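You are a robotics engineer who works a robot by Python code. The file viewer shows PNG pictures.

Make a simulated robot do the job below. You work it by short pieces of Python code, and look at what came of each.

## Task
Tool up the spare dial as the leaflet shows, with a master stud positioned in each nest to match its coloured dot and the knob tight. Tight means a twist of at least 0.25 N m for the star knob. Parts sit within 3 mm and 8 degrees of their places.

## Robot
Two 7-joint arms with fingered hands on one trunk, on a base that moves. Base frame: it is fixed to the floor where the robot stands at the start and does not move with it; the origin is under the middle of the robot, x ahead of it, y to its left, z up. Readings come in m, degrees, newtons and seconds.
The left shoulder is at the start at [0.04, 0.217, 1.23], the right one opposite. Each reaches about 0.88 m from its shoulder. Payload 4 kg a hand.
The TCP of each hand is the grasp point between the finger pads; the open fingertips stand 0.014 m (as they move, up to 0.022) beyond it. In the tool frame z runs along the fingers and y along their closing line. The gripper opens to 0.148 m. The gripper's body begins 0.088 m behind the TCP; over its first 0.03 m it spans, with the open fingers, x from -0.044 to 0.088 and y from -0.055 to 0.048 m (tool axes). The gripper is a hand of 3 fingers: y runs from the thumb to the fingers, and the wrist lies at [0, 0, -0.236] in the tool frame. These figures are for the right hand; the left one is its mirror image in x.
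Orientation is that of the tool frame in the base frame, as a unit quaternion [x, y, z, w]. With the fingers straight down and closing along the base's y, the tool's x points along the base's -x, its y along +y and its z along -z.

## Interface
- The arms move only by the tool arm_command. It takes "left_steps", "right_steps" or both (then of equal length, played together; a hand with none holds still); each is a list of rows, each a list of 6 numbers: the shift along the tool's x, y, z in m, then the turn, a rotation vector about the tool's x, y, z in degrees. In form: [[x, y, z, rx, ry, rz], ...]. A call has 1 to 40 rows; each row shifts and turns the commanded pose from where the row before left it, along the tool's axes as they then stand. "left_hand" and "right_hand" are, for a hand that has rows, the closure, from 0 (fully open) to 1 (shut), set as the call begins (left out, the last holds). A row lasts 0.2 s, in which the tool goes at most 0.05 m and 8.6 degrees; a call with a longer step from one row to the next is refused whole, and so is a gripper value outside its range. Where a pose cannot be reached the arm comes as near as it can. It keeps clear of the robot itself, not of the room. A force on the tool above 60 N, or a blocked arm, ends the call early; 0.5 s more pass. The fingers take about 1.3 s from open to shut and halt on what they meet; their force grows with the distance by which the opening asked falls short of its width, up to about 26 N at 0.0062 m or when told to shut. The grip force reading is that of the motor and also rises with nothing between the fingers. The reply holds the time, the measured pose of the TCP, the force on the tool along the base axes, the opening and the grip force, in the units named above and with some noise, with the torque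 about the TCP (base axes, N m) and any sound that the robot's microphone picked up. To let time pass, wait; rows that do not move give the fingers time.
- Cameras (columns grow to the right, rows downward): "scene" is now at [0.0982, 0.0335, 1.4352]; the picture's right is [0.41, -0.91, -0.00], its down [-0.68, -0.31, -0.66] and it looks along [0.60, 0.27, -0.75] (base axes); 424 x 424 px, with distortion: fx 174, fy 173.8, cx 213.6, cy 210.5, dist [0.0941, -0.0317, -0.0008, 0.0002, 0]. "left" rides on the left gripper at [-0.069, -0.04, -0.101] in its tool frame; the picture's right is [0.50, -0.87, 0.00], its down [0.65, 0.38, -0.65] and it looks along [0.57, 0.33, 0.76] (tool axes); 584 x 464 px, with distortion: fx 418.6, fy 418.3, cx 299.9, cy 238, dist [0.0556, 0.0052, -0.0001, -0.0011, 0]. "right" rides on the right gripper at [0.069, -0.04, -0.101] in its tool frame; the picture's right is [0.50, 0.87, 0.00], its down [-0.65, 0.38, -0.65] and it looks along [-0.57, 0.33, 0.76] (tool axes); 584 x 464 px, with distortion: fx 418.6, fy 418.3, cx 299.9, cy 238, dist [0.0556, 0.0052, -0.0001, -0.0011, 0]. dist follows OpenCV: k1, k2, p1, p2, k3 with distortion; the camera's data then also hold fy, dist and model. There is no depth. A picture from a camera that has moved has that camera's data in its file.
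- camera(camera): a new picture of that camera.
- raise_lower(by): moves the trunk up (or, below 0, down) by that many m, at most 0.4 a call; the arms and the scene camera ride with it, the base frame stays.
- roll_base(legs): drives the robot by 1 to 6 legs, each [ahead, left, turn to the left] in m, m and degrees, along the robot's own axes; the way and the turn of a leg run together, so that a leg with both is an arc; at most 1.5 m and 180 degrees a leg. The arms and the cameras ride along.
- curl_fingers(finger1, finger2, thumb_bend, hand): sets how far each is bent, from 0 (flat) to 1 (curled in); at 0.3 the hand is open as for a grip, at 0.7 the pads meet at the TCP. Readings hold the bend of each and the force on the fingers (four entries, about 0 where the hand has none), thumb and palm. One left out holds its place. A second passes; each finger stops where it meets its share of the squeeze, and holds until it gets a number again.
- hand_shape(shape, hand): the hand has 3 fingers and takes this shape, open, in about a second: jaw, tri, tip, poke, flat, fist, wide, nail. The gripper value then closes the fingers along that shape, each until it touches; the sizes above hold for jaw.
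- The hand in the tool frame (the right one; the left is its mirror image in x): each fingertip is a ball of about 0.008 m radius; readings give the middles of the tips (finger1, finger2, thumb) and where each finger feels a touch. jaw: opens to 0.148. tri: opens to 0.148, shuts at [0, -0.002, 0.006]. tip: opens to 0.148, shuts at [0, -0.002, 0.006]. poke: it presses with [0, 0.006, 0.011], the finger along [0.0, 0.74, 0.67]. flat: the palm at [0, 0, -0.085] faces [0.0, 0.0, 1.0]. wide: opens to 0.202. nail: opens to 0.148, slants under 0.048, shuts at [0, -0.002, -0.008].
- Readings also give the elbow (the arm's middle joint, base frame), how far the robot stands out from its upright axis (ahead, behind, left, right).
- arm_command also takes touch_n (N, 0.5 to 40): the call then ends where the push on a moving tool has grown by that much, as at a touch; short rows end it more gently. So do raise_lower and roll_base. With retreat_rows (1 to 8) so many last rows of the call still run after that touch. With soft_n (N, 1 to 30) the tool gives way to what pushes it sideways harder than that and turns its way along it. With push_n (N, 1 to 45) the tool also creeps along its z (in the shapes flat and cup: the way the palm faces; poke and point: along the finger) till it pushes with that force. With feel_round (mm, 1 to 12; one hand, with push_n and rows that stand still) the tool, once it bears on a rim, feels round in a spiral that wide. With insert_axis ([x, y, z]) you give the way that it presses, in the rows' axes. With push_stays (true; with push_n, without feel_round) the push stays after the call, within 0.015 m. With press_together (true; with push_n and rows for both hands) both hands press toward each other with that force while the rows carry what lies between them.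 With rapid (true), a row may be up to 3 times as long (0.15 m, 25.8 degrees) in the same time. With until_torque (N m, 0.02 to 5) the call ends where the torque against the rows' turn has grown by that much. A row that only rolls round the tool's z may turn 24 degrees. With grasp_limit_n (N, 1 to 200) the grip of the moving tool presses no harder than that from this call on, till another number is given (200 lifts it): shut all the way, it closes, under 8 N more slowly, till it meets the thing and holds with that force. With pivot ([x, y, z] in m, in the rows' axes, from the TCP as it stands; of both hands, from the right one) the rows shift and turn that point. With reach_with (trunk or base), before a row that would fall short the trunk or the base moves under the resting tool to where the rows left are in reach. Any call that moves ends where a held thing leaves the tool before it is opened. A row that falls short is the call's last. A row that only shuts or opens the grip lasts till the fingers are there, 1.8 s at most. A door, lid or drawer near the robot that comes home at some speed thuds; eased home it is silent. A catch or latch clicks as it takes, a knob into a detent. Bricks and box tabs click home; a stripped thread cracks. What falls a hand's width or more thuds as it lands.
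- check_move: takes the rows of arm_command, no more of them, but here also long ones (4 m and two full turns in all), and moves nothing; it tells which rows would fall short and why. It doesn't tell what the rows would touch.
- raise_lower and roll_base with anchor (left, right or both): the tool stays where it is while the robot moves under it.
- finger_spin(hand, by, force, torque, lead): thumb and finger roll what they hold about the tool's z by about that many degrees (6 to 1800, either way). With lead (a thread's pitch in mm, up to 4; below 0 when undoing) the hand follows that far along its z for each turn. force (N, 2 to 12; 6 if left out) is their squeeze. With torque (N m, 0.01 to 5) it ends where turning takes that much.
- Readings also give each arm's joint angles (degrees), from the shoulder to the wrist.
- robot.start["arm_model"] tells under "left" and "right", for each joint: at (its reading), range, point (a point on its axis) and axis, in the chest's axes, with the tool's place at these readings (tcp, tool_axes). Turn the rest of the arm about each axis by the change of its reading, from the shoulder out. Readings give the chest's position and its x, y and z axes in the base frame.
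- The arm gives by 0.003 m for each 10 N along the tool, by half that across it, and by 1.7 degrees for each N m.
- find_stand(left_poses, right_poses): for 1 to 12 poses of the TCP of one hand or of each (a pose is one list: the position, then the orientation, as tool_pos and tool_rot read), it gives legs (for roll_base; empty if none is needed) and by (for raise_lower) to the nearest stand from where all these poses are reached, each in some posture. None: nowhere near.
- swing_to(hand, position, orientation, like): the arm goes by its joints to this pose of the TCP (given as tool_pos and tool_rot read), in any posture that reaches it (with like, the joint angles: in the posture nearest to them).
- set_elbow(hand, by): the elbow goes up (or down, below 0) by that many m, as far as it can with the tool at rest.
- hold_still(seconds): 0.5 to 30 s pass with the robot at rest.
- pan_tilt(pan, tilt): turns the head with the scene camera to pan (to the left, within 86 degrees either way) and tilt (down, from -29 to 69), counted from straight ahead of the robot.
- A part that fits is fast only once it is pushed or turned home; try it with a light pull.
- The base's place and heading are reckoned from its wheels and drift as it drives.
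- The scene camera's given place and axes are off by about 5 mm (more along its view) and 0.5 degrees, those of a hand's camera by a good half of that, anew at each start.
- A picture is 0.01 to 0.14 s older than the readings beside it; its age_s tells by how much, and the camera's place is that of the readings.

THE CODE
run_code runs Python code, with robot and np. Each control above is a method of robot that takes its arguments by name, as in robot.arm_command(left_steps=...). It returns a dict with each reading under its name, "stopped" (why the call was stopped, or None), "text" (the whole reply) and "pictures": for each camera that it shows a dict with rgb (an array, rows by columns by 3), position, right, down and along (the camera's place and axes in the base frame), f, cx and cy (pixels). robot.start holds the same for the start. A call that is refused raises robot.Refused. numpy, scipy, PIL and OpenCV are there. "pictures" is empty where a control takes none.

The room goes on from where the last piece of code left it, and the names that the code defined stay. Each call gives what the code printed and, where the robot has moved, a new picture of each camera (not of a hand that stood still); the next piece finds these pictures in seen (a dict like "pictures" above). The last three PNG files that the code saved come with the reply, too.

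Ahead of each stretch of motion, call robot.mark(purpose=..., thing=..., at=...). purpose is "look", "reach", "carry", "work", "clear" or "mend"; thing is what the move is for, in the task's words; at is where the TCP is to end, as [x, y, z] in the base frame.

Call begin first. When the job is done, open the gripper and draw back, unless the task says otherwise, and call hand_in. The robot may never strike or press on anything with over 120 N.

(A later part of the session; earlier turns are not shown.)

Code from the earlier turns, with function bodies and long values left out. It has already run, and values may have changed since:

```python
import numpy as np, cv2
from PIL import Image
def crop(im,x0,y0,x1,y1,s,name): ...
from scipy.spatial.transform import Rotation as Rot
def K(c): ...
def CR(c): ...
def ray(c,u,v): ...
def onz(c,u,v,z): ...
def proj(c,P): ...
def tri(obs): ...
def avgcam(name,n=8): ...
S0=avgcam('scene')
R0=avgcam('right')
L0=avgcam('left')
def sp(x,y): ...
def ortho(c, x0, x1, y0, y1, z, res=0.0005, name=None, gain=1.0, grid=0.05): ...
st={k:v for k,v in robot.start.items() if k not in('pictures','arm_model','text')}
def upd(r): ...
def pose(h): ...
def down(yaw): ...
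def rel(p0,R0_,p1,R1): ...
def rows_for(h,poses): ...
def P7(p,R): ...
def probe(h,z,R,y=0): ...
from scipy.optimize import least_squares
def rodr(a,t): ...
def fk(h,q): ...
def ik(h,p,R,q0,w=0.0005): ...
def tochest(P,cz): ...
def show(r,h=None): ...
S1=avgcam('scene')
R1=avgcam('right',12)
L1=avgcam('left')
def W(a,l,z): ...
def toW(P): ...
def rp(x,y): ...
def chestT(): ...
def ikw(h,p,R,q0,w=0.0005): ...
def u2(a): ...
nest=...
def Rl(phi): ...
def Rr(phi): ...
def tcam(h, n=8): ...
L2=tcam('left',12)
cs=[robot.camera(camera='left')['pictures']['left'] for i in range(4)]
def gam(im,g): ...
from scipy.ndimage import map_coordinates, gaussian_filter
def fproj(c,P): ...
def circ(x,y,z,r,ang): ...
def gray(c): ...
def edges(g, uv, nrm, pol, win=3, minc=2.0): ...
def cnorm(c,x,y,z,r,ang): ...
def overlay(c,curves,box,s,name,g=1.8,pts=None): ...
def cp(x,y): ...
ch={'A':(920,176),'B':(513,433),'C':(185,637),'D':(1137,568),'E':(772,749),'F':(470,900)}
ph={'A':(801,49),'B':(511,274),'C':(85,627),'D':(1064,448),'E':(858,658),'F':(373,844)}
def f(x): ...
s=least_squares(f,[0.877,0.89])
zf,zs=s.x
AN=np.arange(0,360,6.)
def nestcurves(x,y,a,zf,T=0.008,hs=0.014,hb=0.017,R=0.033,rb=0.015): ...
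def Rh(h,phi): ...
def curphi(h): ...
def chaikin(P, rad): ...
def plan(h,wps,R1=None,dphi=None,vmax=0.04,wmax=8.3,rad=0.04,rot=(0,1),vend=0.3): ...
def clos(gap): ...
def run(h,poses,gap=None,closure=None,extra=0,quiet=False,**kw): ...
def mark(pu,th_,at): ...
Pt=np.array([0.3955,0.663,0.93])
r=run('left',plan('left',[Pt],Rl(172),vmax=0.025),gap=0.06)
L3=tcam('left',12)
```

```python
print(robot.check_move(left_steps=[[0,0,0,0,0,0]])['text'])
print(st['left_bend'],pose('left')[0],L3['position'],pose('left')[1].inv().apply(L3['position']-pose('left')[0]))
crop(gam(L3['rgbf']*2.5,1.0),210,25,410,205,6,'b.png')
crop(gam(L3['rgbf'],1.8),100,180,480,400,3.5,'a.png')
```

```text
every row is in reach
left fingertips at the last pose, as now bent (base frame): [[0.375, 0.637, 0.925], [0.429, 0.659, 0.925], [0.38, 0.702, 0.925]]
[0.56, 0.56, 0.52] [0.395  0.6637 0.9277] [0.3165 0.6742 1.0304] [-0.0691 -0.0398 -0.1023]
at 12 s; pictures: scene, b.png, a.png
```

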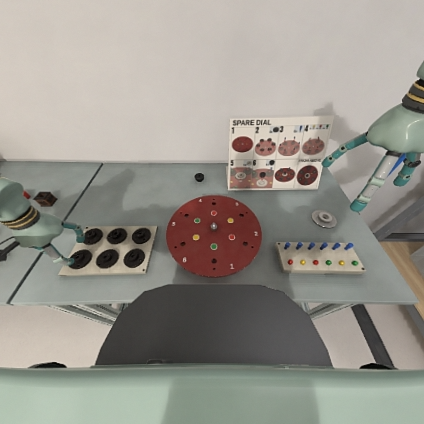

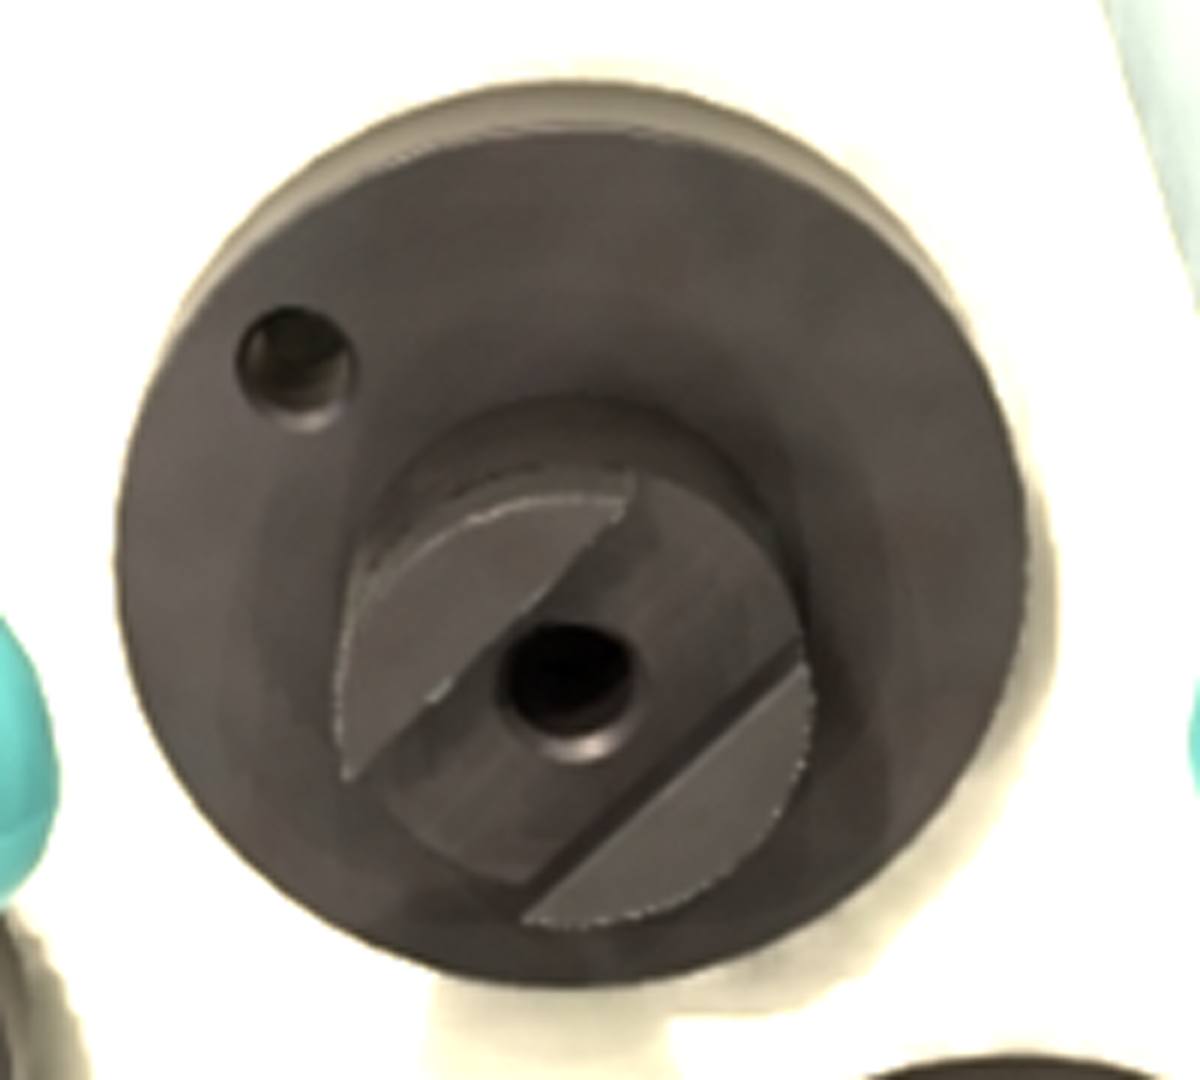

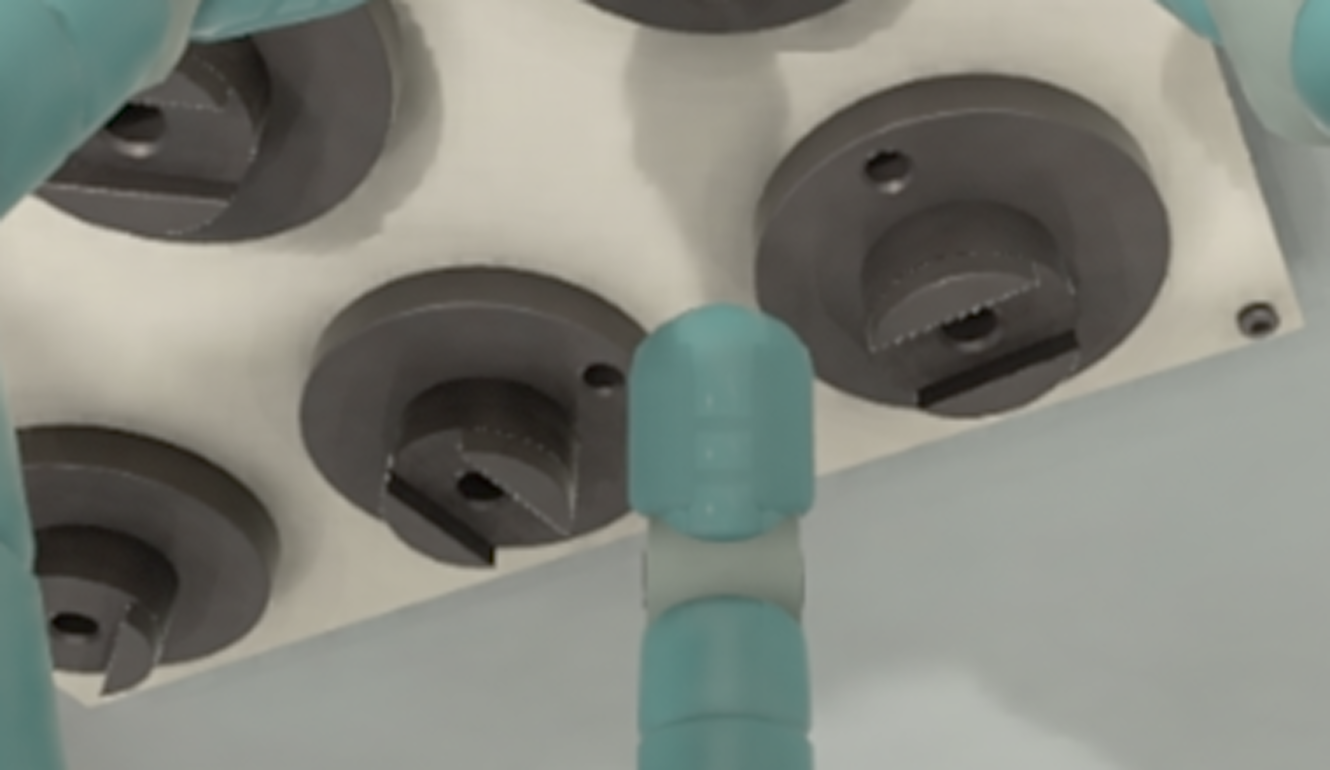

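```python
def attach(c,h):
    c['tp'],c['tR']=pose(h);c['tips']=np.array(st[h+'_fingertips']);c['h']=h;return c
attach(L3,'left')
def ballcurve(c,P,r):
    d=P-c['position'];d/=np.linalg.norm(d);a=np.cross(d,[0,0,1.]);a/=np.linalg.norm(a);b=np.cross(d,a)
    t=np.radians(AN);return P+r*(np.cos(t)[:,None]*a+np.sin(t)[:,None]*b)
overlay(L3,[ballcurve(L3,L3['tp']+L3['tR'].apply(t),0.008) for t in L3['tips']],(100,80,520,360),3.3,'a.png',g=1.2)
def fingermask(c,dil=4):
    if 'fm' not in c:
        im=np.asarray(c['rgb'],float);r,g,b=im[...,0],im[...,1],im[...,2]
        m=((g-r)>0.22*g)&((b-r)>0.15*g)&(g>25)
        m=cv2.morphologyEx(m.astype(np.uint8),cv2.MORPH_OPEN,np.ones((3,3),np.uint8))
        c['fm']=cv2.dilate(m,np.ones((2*dil+1,2*dil+1),np.uint8))>0
    return c['fm']
def masked(c,uv):
    m=fingermask(c);u=np.clip(uv[:,0].round().astype(int),0,m.shape[1]-1);v=np.clip(uv[:,1].round().astype(int),0,m.shape[0]-1);return m[v,u]
def corr(c,he):
    # he: shift (m) and turn (rad) in the camera's own axes
    d=dict(c);R=CR(c);R2=R@Rot.from_rotvec(he[3:6]).as_matrix()
    d['position']=np.asarray(c['position'])+R@he[:3];d['right'],d['down'],d['along']=R2.T;return d
def cb(x,y): return (210+(x+.5)/6-.5,25+(y+.5)/6-.5)
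def ca(x,y): return (100+(x+.5)/3.5-.5,180+(y+.5)/3.5-.5)
obs=[(cp(801,49),cb(298,369)),(cp(920,176),cb(570,688)),(cp(1064,448),ca(888,171)),(cp(858,658),ca(602,379)),(cp(1371,577),ca(1260,319)),(cp(470,900),ca(74,627)),(cp(471,1015),ca(91,707)),(cp(1400,595),ca(1304,324)),(cp(905,282),cb(524,921)),(cp(1019,151),cb(806,663)),(cp(833,221),cb(347,779)),(cp(1101,638),ca(917,406))]
for a,b in obs: print(*tri([(L2,*a),(L3,*b)]))
```

```text
[0.3774 0.6494 0.8625] [0.0006317803458239568, 0.0006317803458241647]
[0.3972 0.665  0.8738] [0.0006209826188325554, 0.0006209826188325938]
[0.4553 0.6826 0.8644] [0.0006908418449711657, 0.0006908418449710076]
[0.4955 0.6325 0.8622] [0.0007545431974469495, 0.0007545431974468768]
[0.505  0.7432 0.8545] [0.0008264874529014522, 0.000826487452901613]
[0.5364 0.5269 0.8723] [0.0006298109219782603, 0.0006298109219784083]
[0.5963 0.4982 0.8508] [0.0007263454056685031, 0.0007263454056684014]
[0.5155 0.7525 0.8474] [0.00214935035171159, 0.0021493503517114264]
[0.4114 0.6596 0.8796] [0.0008082655127759084, 0.0008082655127759434]
[0.3961 0.6811 0.8769] [0.0003838016549905939, 0.00038380165499056577]
[0.3995 0.6495 0.8781] [0.00046635247985590513, 0.00046635247985573]
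[0.4907 0.6838 0.879 ] [0.0005287349717903835, 0.0005287349717900899]
at 12 s; pictures: a.png
```

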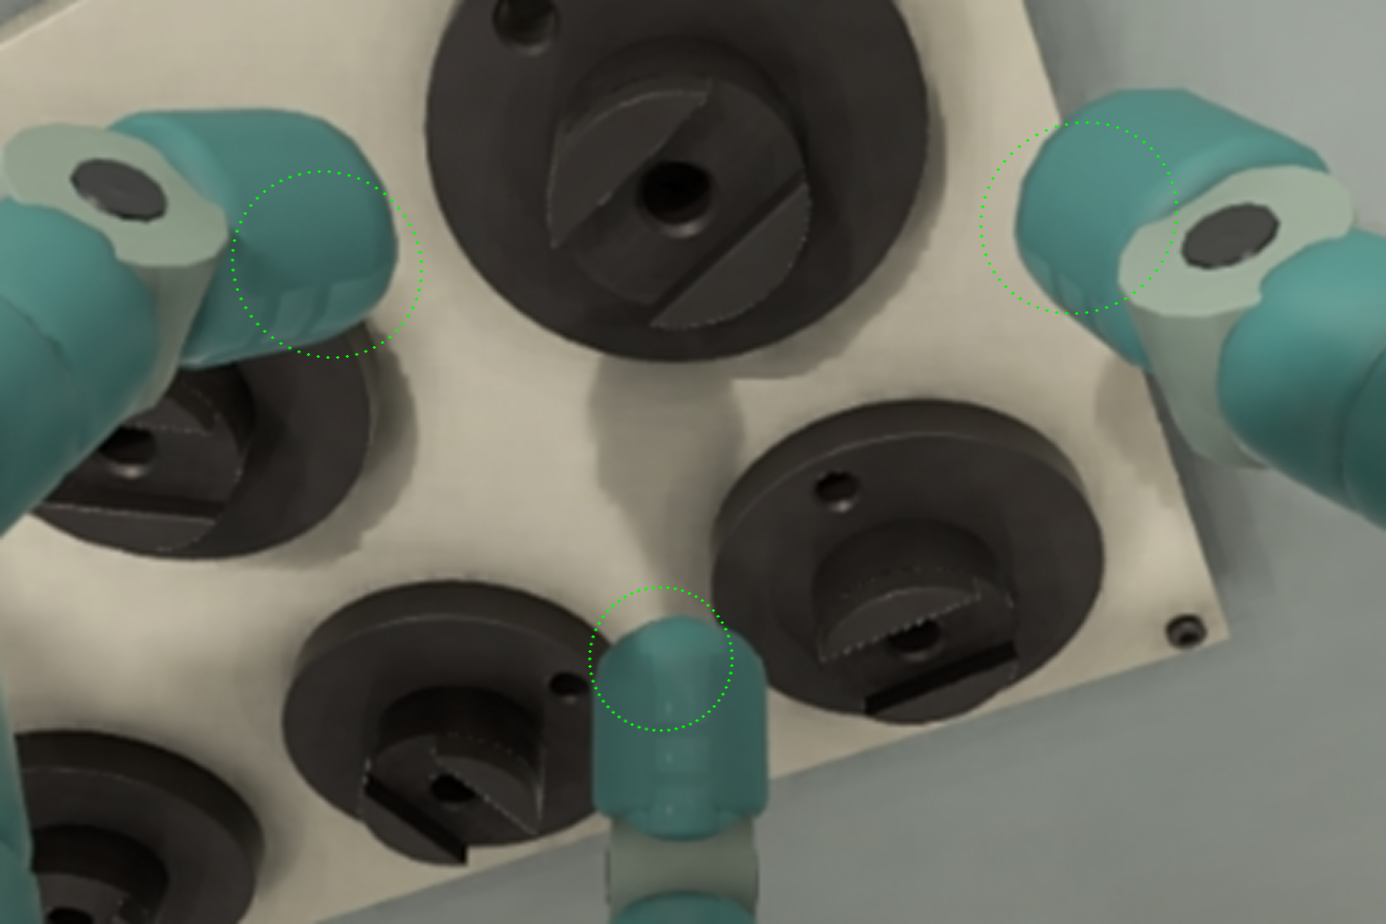

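```python
c=r['pictures']['left'];print(c['position'],c['along'],c['right'],c['age_s']);print(L3['position'],L3['along'],L3['right'])
for i in range(3):
    rr=upd(robot.hold_still(seconds=0.5));c=robot.camera(camera='left')['pictures']['left'];p,R=pose('left')
    print(rr['t'],p,rr['left_tool_rot'],c['position'],c['along'],c['right'],R.inv().apply(c['position']-p),rr['left_fingertips'],rr['left_finger_gap'])
for nm,c,p,q in [('R0',R0,robot.start['right_tool_pos'],robot.start['right_tool_rot']),('L0',L0,robot.start['left_tool_pos'],robot.start['left_tool_rot']),('R1',R1,[0.6815,-0.0571,1.1602],[-0.157,0.988,0,-0.001]),('L1',L1,[0.3581,0.6739,1.2039],[-0.157,0.988,-0.001,-0.001])]:
    R=Rot.from_quat(q);print(nm,R.inv().apply(c['position']-np.array(p)),R.inv().apply(c['along']),R.inv().apply(c['right']))
```

```text
Traceback (most recent call last):
  File "code18", line 2, in <module>
    c=r['pictures']['left'];print(c['position'],c['along'],c['right'],c['age_s']);print(L3['position'],L3['along'],L3['right'])
      ~~~~~~~~~~~~~^^^^^^^^
KeyError: 'left'
at 12 s; pictures: none, as the robot has not moved
```

```python
print(L3['position'],L3['along'],L3['right'])
for i in range(3):
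    rr=upd(robot.hold_still(seconds=0.5));c=robot.camera(camera='left')['pictures']['left'];p,R=pose('left')
    print(rr['t'],p,rr['left_tool_rot'],c['position'],c['along'],c['right'],R.inv().apply(c['position']-p),rr['left_fingertips'],rr['left_finger_gap'])
for nm,c,p,q in [('R0',R0,robot.start['right_tool_pos'],robot.start['right_tool_rot']),('L0',L0,robot.start['left_tool_pos'],robot.start['left_tool_rot']),('R1',R1,[0.6815,-0.0571,1.1602],[-0.157,0.988,0,-0.001]),('L1',L1,[0.3581,0.6739,1.2039],[-0.157,0.988,-0.001,-0.001])]:
    R=Rot.from_quat(q);print(nm,R.inv().apply(c['position']-np.array(p)),R.inv().apply(c['along']),R.inv().apply(c['right']))
```

```text
[0.3165 0.6742 1.0304] [ 0.6457 -0.0865 -0.7587] [0.1376 0.9905 0.0041]
12.1 [0.3951 0.6638 0.9277] [0.981, 0.192, -0.002, -0.002] [0.3166 0.6743 1.0304] [ 0.6458 -0.0863 -0.7587] [0.1375 0.9905 0.0043] [-0.0691 -0.0398 -0.1023] [[-0.0313, 0.0175, 0.0062], [0.0329, 0.0182, 0.0063], [0.0007, -0.0378, 0.0064]] 0.0585
12.6 [0.3951 0.6638 0.9278] [0.981, 0.192, -0.002, -0.002] [0.3166 0.6743 1.0304] [ 0.6458 -0.0863 -0.7586] [0.1375 0.9905 0.0043] [-0.0691 -0.0398 -0.1022] [[-0.0313, 0.0175, 0.0062], [0.0329, 0.0182, 0.0063], [0.0007, -0.0378, 0.0064]] 0.0589
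13.1 [0.3951 0.6638 0.9278] [0.981, 0.192, -0.002, -0.002] [0.3166 0.6743 1.0304] [ 0.6459 -0.0863 -0.7586] [0.1375 0.9905 0.0043] [-0.0691 -0.0398 -0.1022] [[-0.0313, 0.0175, 0.0062], [0.0329, 0.0182, 0.0063], [0.0007, -0.0378, 0.0064]] 0.0591
R0 [ 0.0687 -0.0388 -0.1009] [-0.5658  0.3284  0.7564] [0.5025 0.8646 0.0004]
L0 [-0.0677 -0.0397 -0.0984] [0.568  0.3267 0.7554] [ 0.4992 -0.8665 -0.0007]
R1 [ 0.0677 -0.0401 -0.0985] [-0.5665  0.3263  0.7567] [0.5001 0.8659 0.0011]
L1 [-0.0677 -0.041  -0.1   ] [0.5672 0.3277 0.7557] [ 0.499  -0.8666  0.0014]
at 13 s; pictures: scene
```

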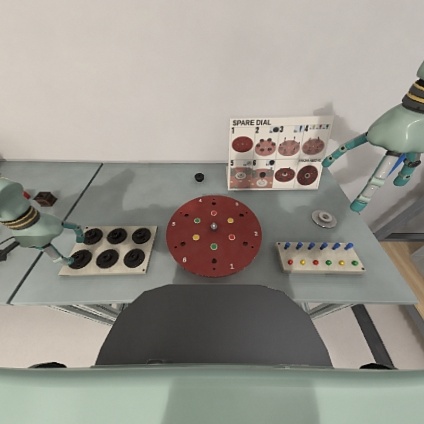

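```python
L3=attach(tcam('left',12),'left')
overlay(L3,[ballcurve(L3,L3['tp']+L3['tR'].apply(t),0.008) for t in L3['tips']],(100,80,520,360),3.3,'a.png',g=1.2)
L2['tp']=np.array([0.3959,0.652,1.0303]);L2['h']='left'
for nm,c in [('R0',R0),('R1',R1),('L0',L0),('L1',L1),('S0',S0),('S1',S1)]: print(nm,c['position'],c['along'],c['right'])
def sil(c,x,y,zf,T,R,step=4.):
    # silhouette of a flange: near half from the lower rim, far half from the upper rim
    ang=np.arange(0,360,step);az=np.degrees(np.arctan2(c['position'][1]-y,c['position'][0]-x))
    D=np.hypot(c['position'][0]-x,c['position'][1]-y)
    near=np.cos(np.radians(ang-az))>R/D
    return ang,near
def nestfit(views,x0,he_on=False,it=4,keys='ABCDEF',prior=None):
    x=np.array(x0,float)
    for k_ in range(it):
        O=[]
        for c in views:
            cc=corr(c,x[15:21])
            for i,k in enumerate(keys):
                X,Y=x[3+2*i:5+2*i];zf,T,R=x[:3]
                ang,near=sil(cc,X,Y,zf,T,R)
                for nn in (True,False):
                    a=ang[near==nn]
                    if len(a)==0: continue
                    uv,n=cnorm(cc,X,Y,zf-T*nn,R,a)
                    e,ok,b=edges(gray(c),uv,n,1,win=5 if k_<2 else 2,minc=12)
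                    ok&=~masked(c,e)
                    if ok.sum(): O.append((c,i,nn,a[ok],e[ok],n[ok]))
        def f(x):
            res=[]
            for c,i,nn,a,e,n in O:
                res.append(((fproj(corr(c,x[15:21]),circ(*x[3+2*i:5+2*i],x[0]-x[1]*nn,x[2],a))-e)*n).sum(1))
            res.append(x[15:18]/0.0001);res.append(x[18:21]/(0.003 if he_on else 1e-5))
            return np.concatenate(res)
        s=least_squares(f,x,loss='soft_l1',f_scale=0.3,x_scale=0.001);x=s.x
    return x,np.median(np.abs(s.fun)),np.concatenate([o[4] for o in O if o[0] is views[-1]])
x0=[0.865,0.008,0.0325]+sum([[nest[k][0]+0.001,nest[k][1]] for k in 'ABCDEF'],[])+[0]*6
for he_on in (False,True):
    x,m,pts=nestfit([L2,L3],x0,he_on);print(x[:3],x[3:15].reshape(6,2),np.degrees(x[18:]),m)
    Pn=x[3:15].reshape(6,2);print([np.linalg.norm(Pn[a]-Pn[b]).round(4) for a,b in [(0,1),(1,2),(3,4),(4,5),(0,3),(1,4),(2,5)]])
```

```text
R0 [ 0.3477 -0.3648  1.261 ] [ 0.5649  0.3273 -0.7575] [-0.5008  0.8656  0.0006]
R1 [ 0.6298 -0.1162  1.2588] [ 0.436   0.4856 -0.7577] [-0.7439  0.6682  0.0002]
L0 [0.4036 0.4296 1.3023] [-0.568   0.3252 -0.7561] [-0.4992 -0.8665  0.0024]
L1 [0.4353 0.6561 1.3038] [-0.6421  0.134  -0.7549] [-0.2058 -0.9786  0.0012]
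S0 [0.0982 0.0335 1.4352] [ 0.6049  0.2724 -0.7482] [ 0.4096 -0.9123 -0.001 ]
S1 [0.2832 0.1551 1.4328] [ 0.6096  0.1982 -0.7675] [ 0.3095 -0.9509  0.0003]
[0.8538 0.009  0.0326] [[0.3882 0.6669]
 [0.4159 0.5838]
 [0.4435 0.5009]
 [0.471  0.6946]
 [0.4986 0.6118]
 [0.5261 0.529 ]] [0. 0. 0.] 0.1552445050159778
[np.float64(0.0876), np.float64(0.0874), np.float64(0.0874), np.float64(0.0872), np.float64(0.0873), np.float64(0.0873), np.float64(0.0872)]
[0.8603 0.0087 0.0327] [[0.3978 0.6665]
 [0.4244 0.5833]
 [0.451  0.5005]
 [0.4813 0.6936]
 [0.5076 0.6103]
 [0.5336 0.5275]] [0.1079 0.0497 0.7937] 0.174472552479
[np.float64(0.0874), np.float64(0.0869), np.float64(0.0874), np.float64(0.0867), np.float64(0.0878), np.float64(0.0875), np.float64(0.0869)]
at 13 s; pictures: a.png
```

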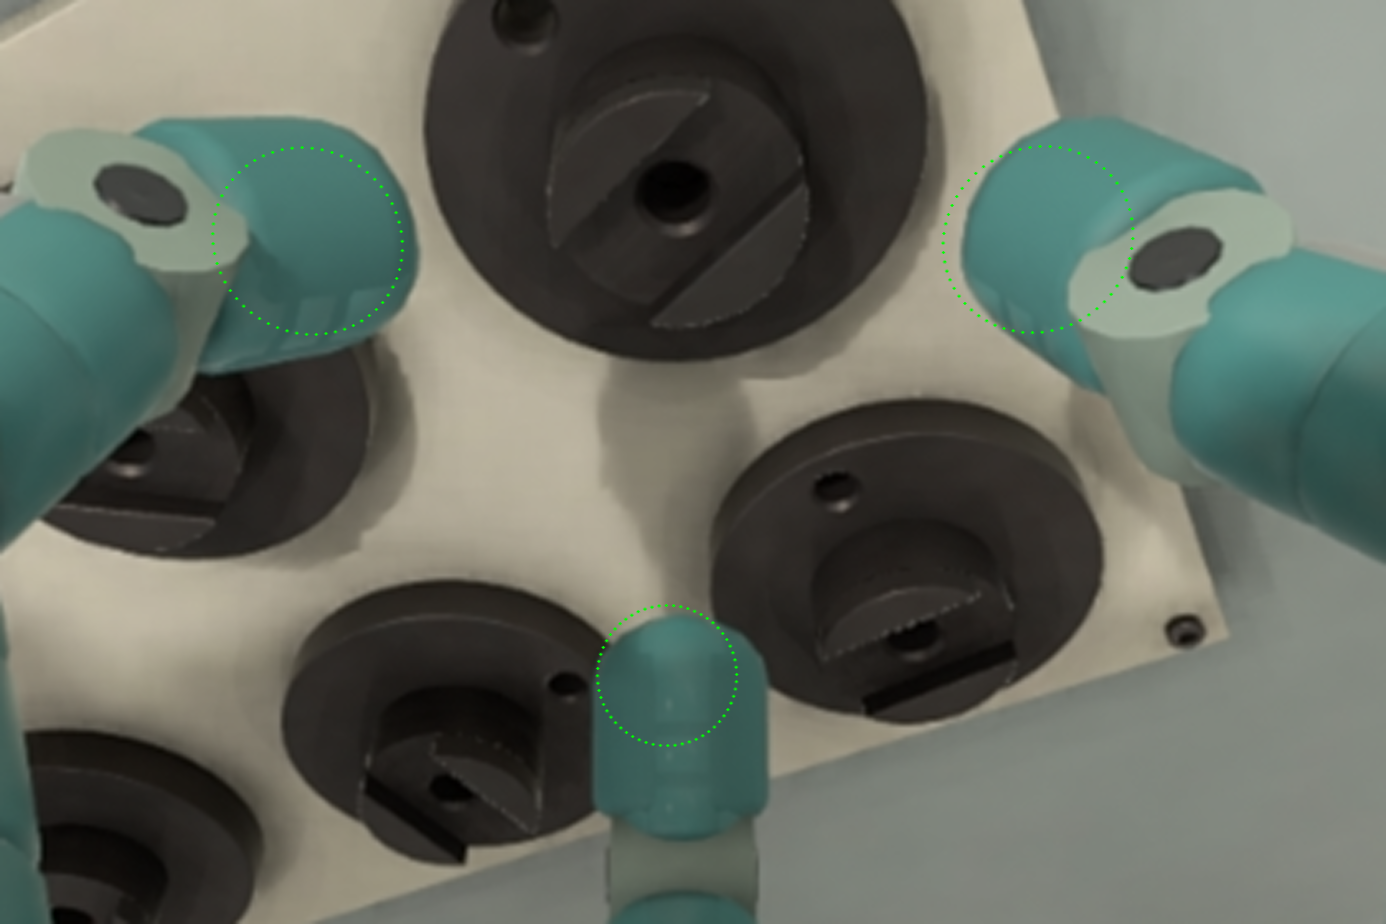

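```python
def rob(r,s=0.4): return np.sign(r)*np.sqrt(2*s*s*(np.sqrt(1+(r/s)**2)-1))
def fromtcp(c):
    # camera place from the TCP reading and the nominal mount, axes as given
    d=dict(c);sx=-1 if c['h']=='left' else 1
    a=np.array([-0.567*sx,0.3273,0.756]);rt=np.array([0.5,0.866*sx,0]);a/=np.linalg.norm(a);rt/=np.linalg.norm(rt);dn=np.cross(a,rt)
    Rt=CR(c)@np.array([rt,dn,a]);d['position']=c['tp']+Rt@np.array([0.069*sx,-0.04,-0.101]);d['Rt']=Rt;return d
def nestfit(views,x0,sr=0.005,it=4,keys='ABCDEF'):
    x=np.array(x0,float)
    for k_ in range(it):
        O=[]
        for c in views:
            cc=corr(c,x[15:21])
            for i,k in enumerate(keys):
                X,Y=x[3+2*i:5+2*i];zf,T,R=x[:3]
                ang,near=sil(cc,X,Y,zf,T,R)
                for nn in (True,False):
                    a=ang[near==nn]
                    if len(a)==0: continue
                    uv,n=cnorm(cc,X,Y,zf-T*nn,R,a)
                    e,ok,b=edges(gray(c),uv,n,1,win=6 if k_<2 else 2,minc=12)
                    ok&=~masked(c,e)
                    if ok.sum(): O.append((c,i,nn,a[ok],e[ok],n[ok]))
        def f(x):
            res=[]
            for c,i,nn,a,e,n in O:
                res.append(rob(((fproj(corr(c,x[15:21]),circ(*x[3+2*i:5+2*i],x[0]-x[1]*nn,x[2],a))-e)*n).sum(1)))
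            res.append(x[15:18]/0.00001);res.append(x[18:21]/sr)
            return np.concatenate(res)
        s=least_squares(f,x,x_scale=0.001);x=s.x
    return x,np.median(np.abs(s.fun))
x0=[0.865,0.008,0.0325]+sum([[nest[k][0]+0.001,nest[k][1]] for k in 'ABCDEF'],[])+[0]*6
for nm,V in (('given',[L2,L3]),('tcp',[fromtcp(L2),fromtcp(L3)])):
  for sr in (1e-6,0.003):
    x,m=nestfit(V,x0,sr);print(nm,x[:3],x[3:7],np.degrees(x[18:]),m)
    Pn=x[3:15].reshape(6,2);print([float(np.linalg.norm(Pn[a]-Pn[b]).round(4)) for a,b in [(0,1),(1,2),(3,4),(4,5),(0,3),(1,4),(2,5)]])
```

```text
given [0.8615 0.009  0.0326] [0.3976 0.6655 0.4251 0.5817] [0. 0. 0.] 0.29473460665933954
[0.0882, 0.0874, 0.0876, 0.0873, 0.0871, 0.0874, 0.0873]
given [0.8605 0.0087 0.0327] [0.3979 0.6672 0.4252 0.5842] [0.092  0.3866 0.3787] 0.1747344959870422
[0.0874, 0.0869, 0.0874, 0.0867, 0.0878, 0.0875, 0.087]
tcp [0.857  0.0091 0.0332] [0.399  0.6655 0.4271 0.5807] [0. 0. 0.] 0.1996335849996844
[0.0894, 0.089, 0.089, 0.0889, 0.0889, 0.0889, 0.0889]
tcp [0.8565 0.009  0.0333] [0.3992 0.6664 0.4272 0.5819] [0.0343 0.1882 0.184 ] 0.12552999646372406
[0.0891, 0.0888, 0.089, 0.0886, 0.0892, 0.089, 0.0887]
at 13 s; pictures: none, as the robot has not moved
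```

```python
Pt=np.array([0.398,0.665,0.893])
r=run('left',plan('left',[Pt],Rl(172),vmax=0.02),gap=0.044,extra=2)
print(r['left_fingertips'],r['left_bend'])
L4=attach(tcam('left',12),'left');print(fromtcp(L4)['position']-L4['position'])
for nm,V in (('given',[L2,L3,L4]),('tcp',[fromtcp(L2),fromtcp(L3),fromtcp(L4)])):
    x,m=nestfit(V,x,0.003);print(nm,x[:3],x[3:7],np.degrees(x[18:]),m)
overlay(fromtcp(L4),[ballcurve(L4,L4['tp']+L4['tR'].apply(t),0.008) for t in L4['tips']],(130,60,480,340),4,'a.png',g=1.6);
```

```text
t 14.3 stopped None
left p [0.3977 0.6637 0.8929] yaw/tilt [-158.1   -0.3    0.4] F [0.7, -0.5, -0.2] M [-0.03, 0.0, -0.04] gap 0.0424 gf 0.1 ff [0.0, 0.1, 0.0, 0.0, 0.0, 0.1] q [76.9, 80.4, -94.2, 113.0, -125.7, 89.3, 101.6]
  + left_mean force : [0.52, -0.64, -0.15]
  + right_mean force : [-0.3, -0.43, -0.53]
  + left joints allow a turn about the tool's z of : [280.0, -70.0]
[[-0.0253, 0.0139, 0.0068], [0.0255, 0.0142, 0.0055], [-0.0002, -0.0288, 0.0054]] [0.59, 0.59, 0.58]
[ 0.0003 -0.0004 -0.0005]
given [0.8571 0.0092 0.033 ] [0.3987 0.665  0.4265 0.5806] [0.043  0.0333 0.0983] 0.15690823944334337
tcp [0.8569 0.0091 0.0332] [0.3986 0.6652 0.4263 0.5804] [ 0.101  -0.0878  0.0934] 0.23112894164171488
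at 14 s; pictures: scene, left, a.png
```

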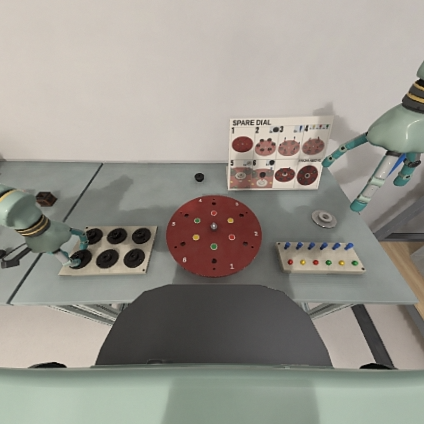

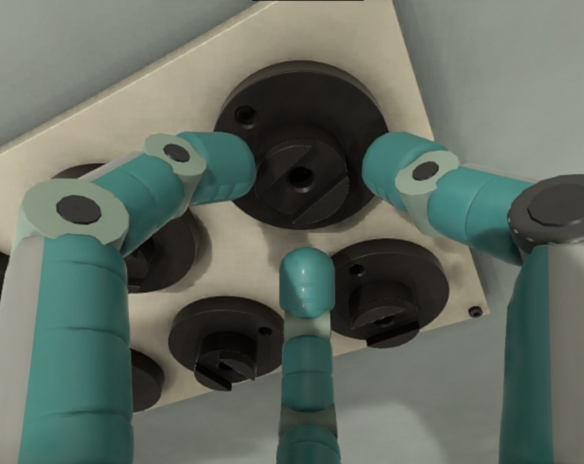

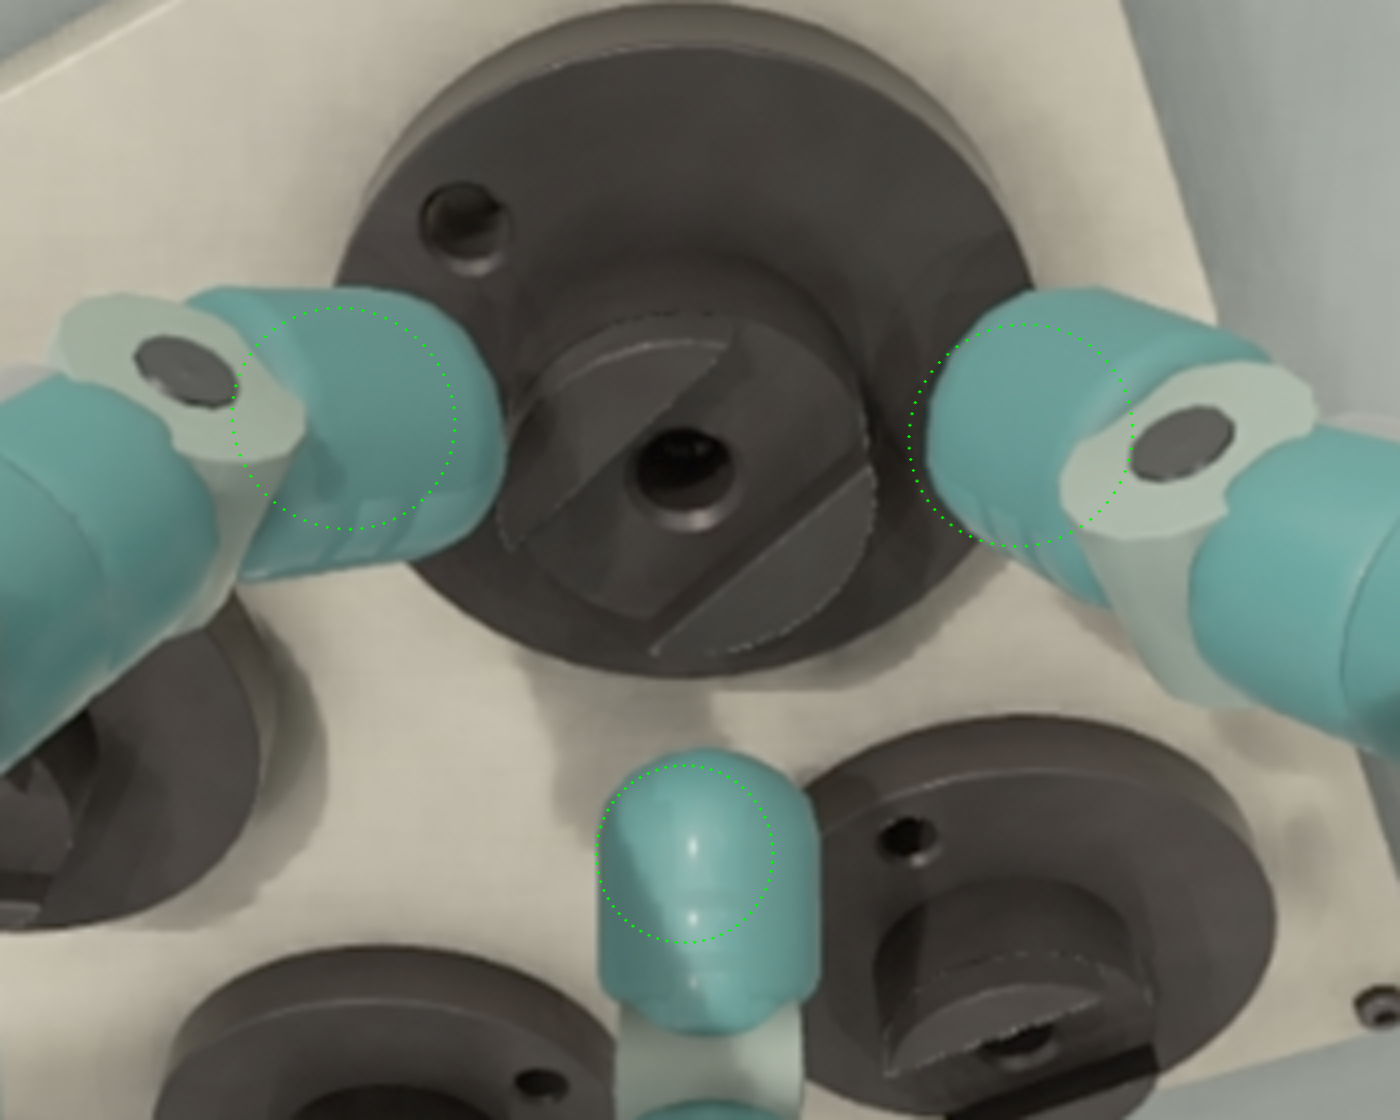

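```python
p,R=pose('left')
tgt=p+(-0.0022)*L4['right']*[1,1,0]+np.array([0.0005,0,0])
poses=[(np.array([*(p[:2]+(tgt[:2]-p[:2])*min(1,(i+1)/2)),p[2]-z]),R) for i,z in enumerate([0.005,0.010,0.014,0.017,0.019,0.021,0.023,0.025,0.027,0.029])]
r=run('left',poses,touch_n=2.0)
print(r['left_fingertips'],r['left_bend'])
print(robot.check_move(left_steps=[[0,0,0,0,0,0]])['text'])
L5=attach(tcam('left',12),'left')
```

```text
t 16.0 stopped stopped in row 6 (left hand): the force on the tool changed by as much as was asked; the commanded pose now lies on the row's line, as far along as the tool got
left p [0.3999 0.6627 0.8795] yaw/tilt [-158.    -0.3    0.4] F [0.4, -0.1, -1.0] M [0.03, 0.02, 0.04] gap 0.044 gf 0.1 ff [0.1, 0.1, 0.1, 0.1, 0.1, 0.1] q [78.9, 79.6, -99.2, 112.4, -125.2, 85.5, 103.9]
  + left joints allow a turn about the tool's z of : [280.0, -70.0]
  + stopped in row 6 (left hand) : the force on the tool changed by as much as was asked; the commanded pose now lies on the row's line, as far along as the tool got
[[-0.0262, 0.0146, 0.0056], [0.0263, 0.0152, 0.0059], [0.0, -0.0303, 0.0063]] [0.58, 0.58, 0.58]
every row is in reach
left fingertips at the last pose, as now bent (base frame): [[0.381, 0.639, 0.873], [0.429, 0.658, 0.874], [0.388, 0.69, 0.873]]
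at 16 s; pictures: scene, left
```

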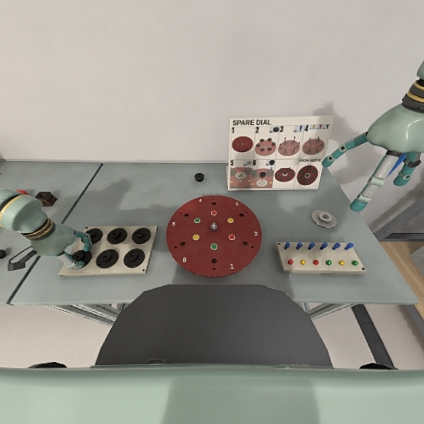

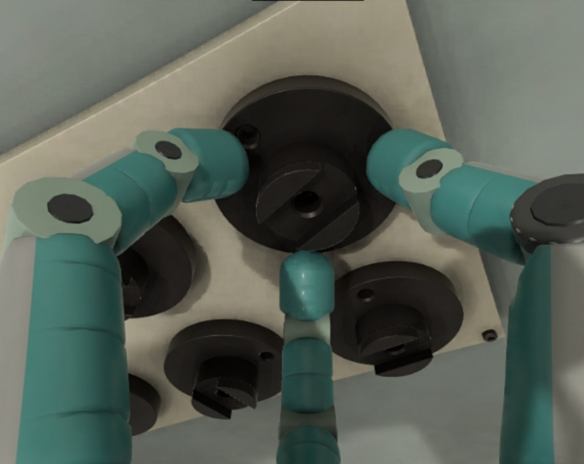

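```python
for nm,V in (('given',[L2,L3,L4,L5]),('tcp',[fromtcp(c) for c in (L2,L3,L4,L5)])):
    x,m=nestfit(V,x,0.003);print(nm,x[:3],x[3:7],np.degrees(x[18:]),m)
print(fromtcp(L5)['position']-L5['position'])
xN=x.copy()
def pnp_nests(c,x):
    d=np.zeros(6)
    for k_ in range(4):
        cc=corr(c,d);O=[]
        for i in range(6):
            X,Y=x[3+2*i:5+2*i];zf,T,R=x[:3];ang,near=sil(cc,X,Y,zf,T,R)
            for nn in (True,False):
                a=ang[near==nn]
                uv,n=cnorm(cc,X,Y,zf-T*nn,R,a);e,ok,b=edges(gray(c),uv,n,1,win=5 if k_<2 else 2,minc=12);ok&=~masked(c,e)
                if ok.sum(): O.append((circ(X,Y,zf-T*nn,R,a[ok]),e[ok],n[ok]))
        P,e,n=[np.concatenate(z) for z in zip(*O)]
        s=least_squares(lambda d:rob(((fproj(corr(c,d),P)-e)*n).sum(1)),d,x_scale=0.001);d=s.x
    return d,np.median(np.abs(s.fun))
for c in (L2,L3,L4,L5):
    d,m=pnp_nests(c,x);cc=corr(c,d);print('vs given',(cc['position']-c['position'])*1000,'vs tcp',(cc['position']-fromtcp(c)['position'])*1000,np.degrees(d[3:]),m)
overlay(fromtcp(L5),[ballcurve(L5,L5['tp']+L5['tR'].apply(t),0.008) for t in L5['tips']],(130,60,480,340),4,'a.png',g=1.8);
```

```text
given [0.8592 0.0092 0.0329] [0.3992 0.6643 0.4269 0.58  ] [-0.2047 -0.0902  0.0459] 0.28849639119483367
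tcp [0.8576 0.0092 0.033 ] [0.3979 0.6657 0.4256 0.5812] [ 0.2101 -0.0075  0.0998] 0.2023476596613923
[0.0009 0.0012 0.0013]
vs given [0.2444 0.7546 0.9244] vs tcp [0.2195 0.1019 0.3323] [ 0.269  -0.0191  0.1037] 0.10749052464036492
vs given [-0.7453  0.4813 -1.8921] vs tcp [-0.6032  0.3719 -0.6165] [-0.0155 -0.1533  0.174 ] 0.16993274563708285
vs given [-0.5371  1.1229 -0.228 ] vs tcp [-0.8052  1.4919  0.2349] [-0.0417 -0.0279  0.1899] 0.21292383774769527
vs given [-1.4504  1.9578 -0.933 ] vs tcp [-2.3313  0.7304 -2.1947] [-0.0487 -0.0735  0.1109] 0.1992423156638294
at 16 s; pictures: a.png
```

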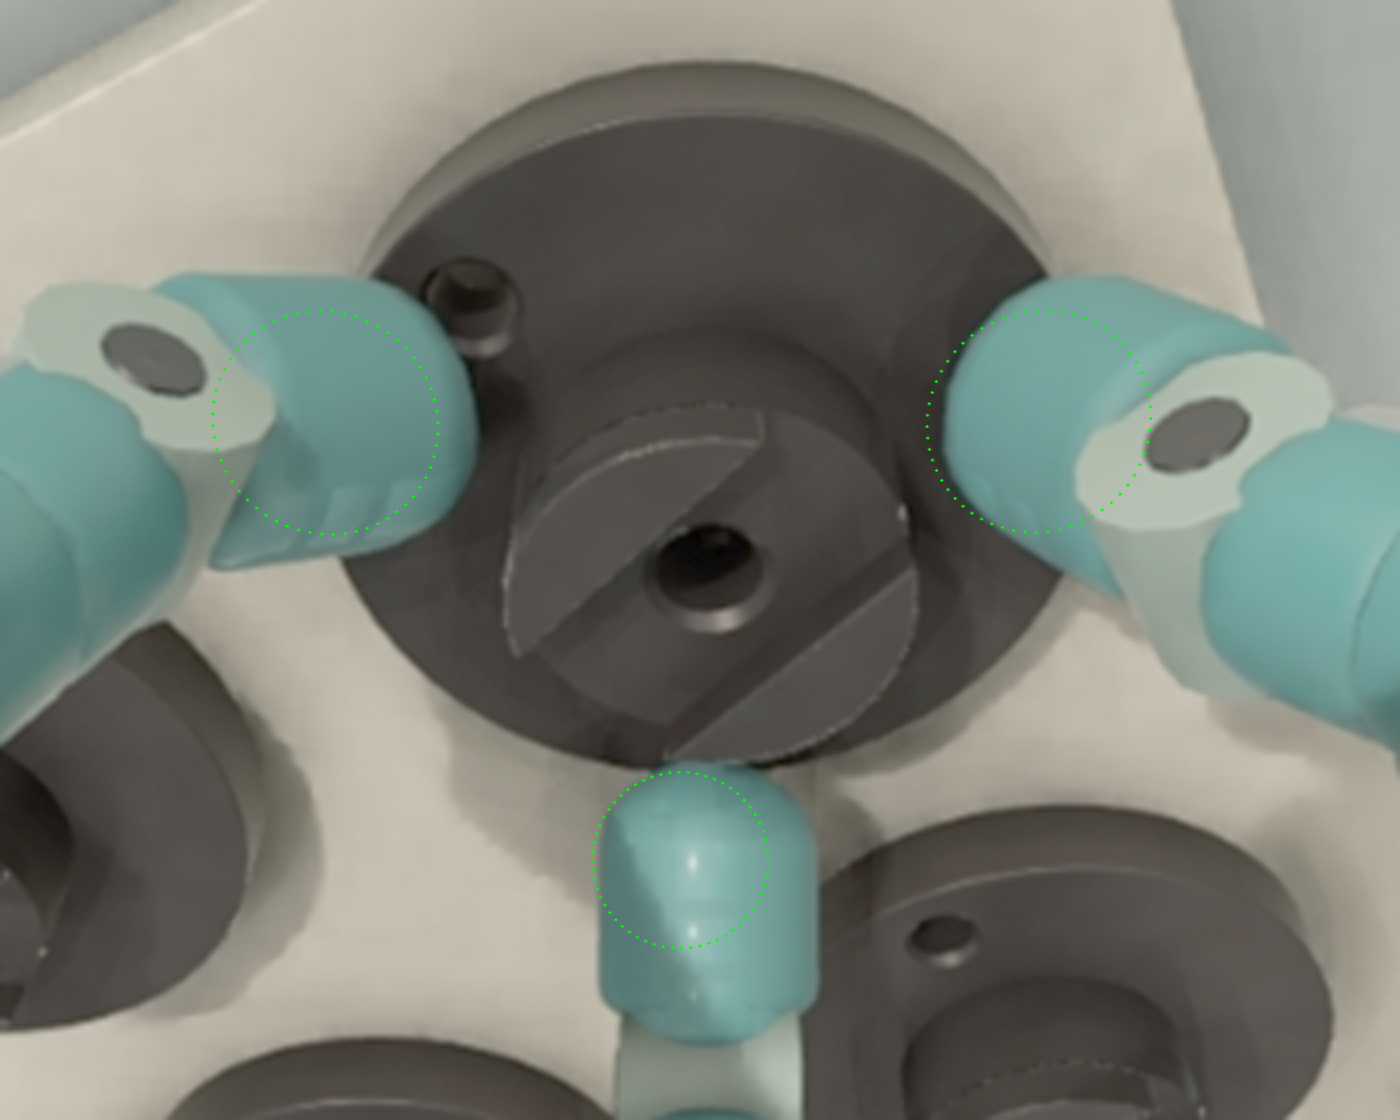

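```python
r=show(robot.arm_command(left_steps=[[0,0,0.0015,0,0,0]]*7,touch_n=4.0),'left')
print(r['left_fingertips'])
L6=attach(tcam('left',12),'left')
d,m=pnp_nests(L6,xN);cc=corr(L6,d);print('vs given',(cc['position']-L6['position'])*1000,'vs tcp',(cc['position']-fromtcp(L6)['position'])*1000,np.degrees(d[3:]),m)
overlay(fromtcp(L6),[ballcurve(L6,L6['tp']+L6['tR'].apply(t),0.008) for t in L6['tips']],(130,60,480,340),4,'a.png',g=1.8);
```

```text
t 17.3 stopped stopped in row 4 (left hand): the force on the tool changed by as much as was asked; the commanded pose now lies on the row's line, as far along as the tool got
left p [0.3993 0.6609 0.8799] yaw/tilt [-158.    -0.3    0.4] F [1.1, -0.1, 1.6] M [-0.06, 0.03, 0.05] gap 0.0433 gf 0.0 ff [2.1, 0.1, 0.0, 0.0, 0.0, 0.0] q [78.7, 79.5, -99.0, 112.4, -125.2, 85.5, 103.9]
  + left_touch : [[-0.0252, 0.0136, 0.0143], None, None]
  + left joints allow a turn about the tool's z of : [280.0, -70.0]
  + stopped in row 4 (left hand) : the force on the tool changed by as much as was asked; the commanded pose now lies on the row's line, as far along as the tool got
[[-0.0262, 0.0146, 0.0056], [0.0263, 0.0152, 0.0059], [0.0, -0.0303, 0.0063]]
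vs given [-1.9865  0.5638 -2.2439] vs tcp [-1.6895  2.2175 -2.669 ] [-0.0682 -0.1806  0.1171] 0.19750767705628533
at 17 s; pictures: scene, a.png
```

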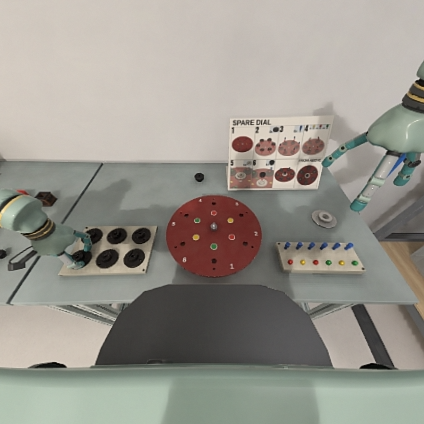

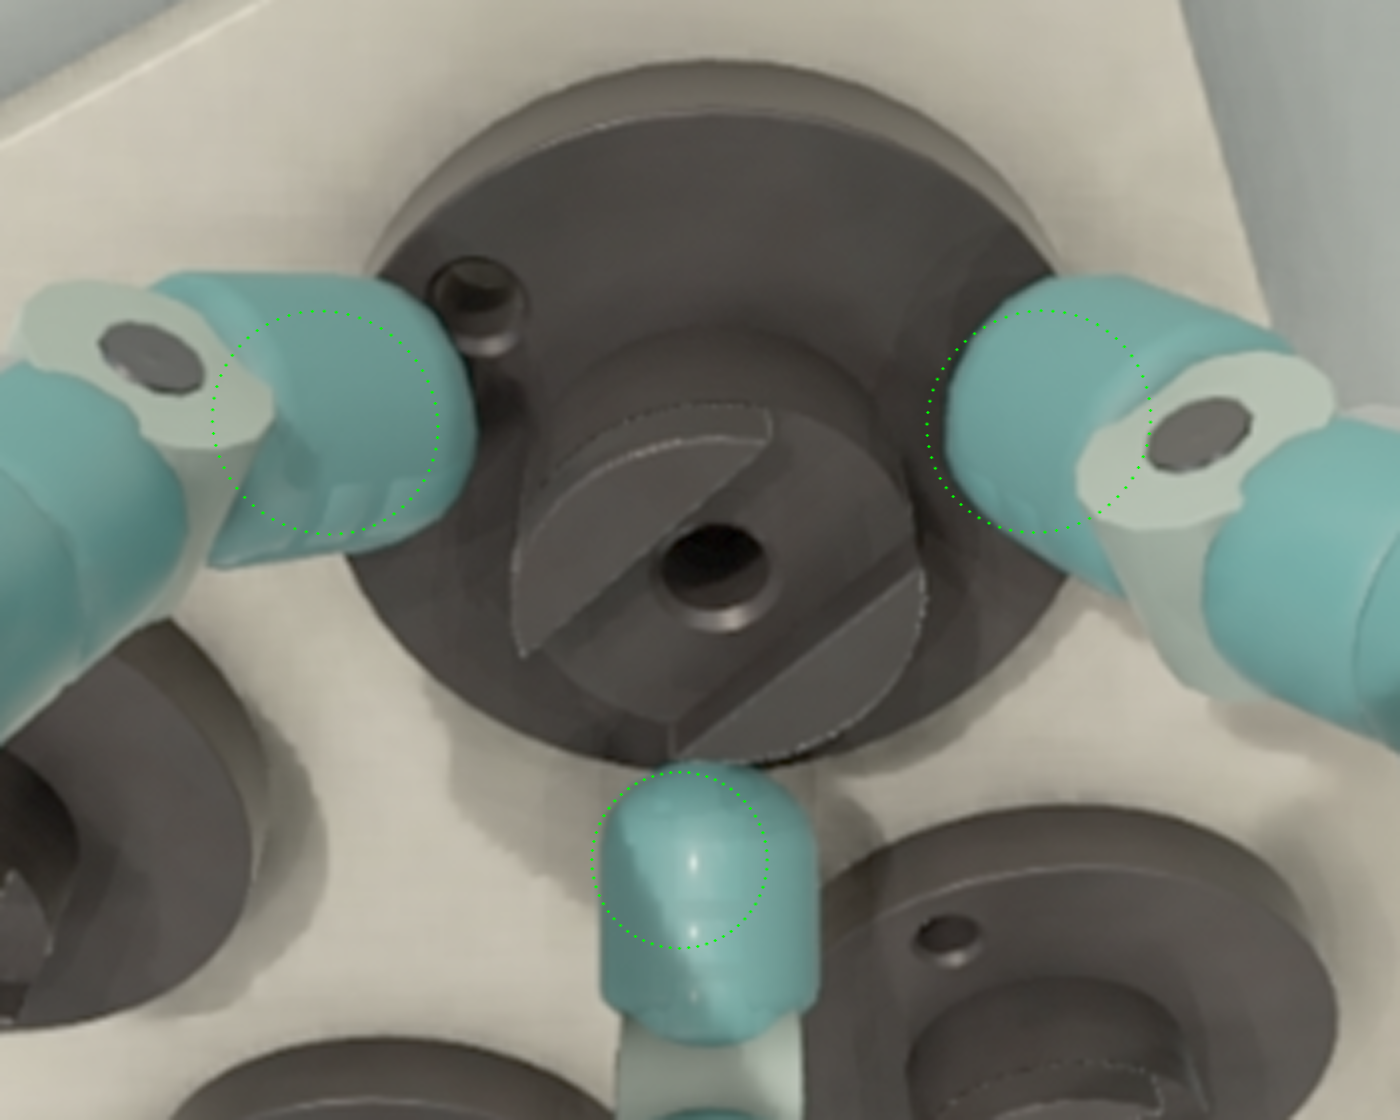

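```python
r=show(robot.arm_command(left_steps=[[0,0,-0.0012,0,0,0]]+[[0]*6]*4,left_hand=1.0,grasp_limit_n=15),'left')
print(r['left_fingertips'],r['left_bend'])
L7=attach(tcam('left',12),'left')
overlay(fromtcp(L7),[ballcurve(L7,L7['tp']+L7['tR'].apply(t),0.008) for t in L7['tips']],(130,60,480,340),4,'a.png',g=1.8);
```

```text
t 19.5 stopped None
left p [0.399  0.6614 0.8795] yaw/tilt [-157.9   -0.3    0.3] F [-0.7, 0.4, -0.2] M [-0.01, 0.04, -0.02] gap 0.0317 gf 11.2 ff [8.1, 7.5, 0.0, 0.1, 8.0, 0.0] q [78.7, 79.6, -99.0, 112.5, -125.3, 85.4, 104.0]
  + left_mean force : [0.06, 0.14, 0.38]
  + left_touch : [[-0.0154, 0.0085, 0.0047], [0.0105, 0.0066, 0.0056], [-0.0006, -0.0166, 0.0048]]
  + right_mean force : [0.12, -0.1, -0.12]
  + left joints allow a turn about the tool's z of : [280.0, -70.0]
[[-0.02, 0.012, 0.0057], [0.0155, 0.0094, 0.0047], [-0.0003, -0.0229, 0.0048]] [0.62, 0.65, 0.61]
at 20 s; pictures: scene, left, a.png
```

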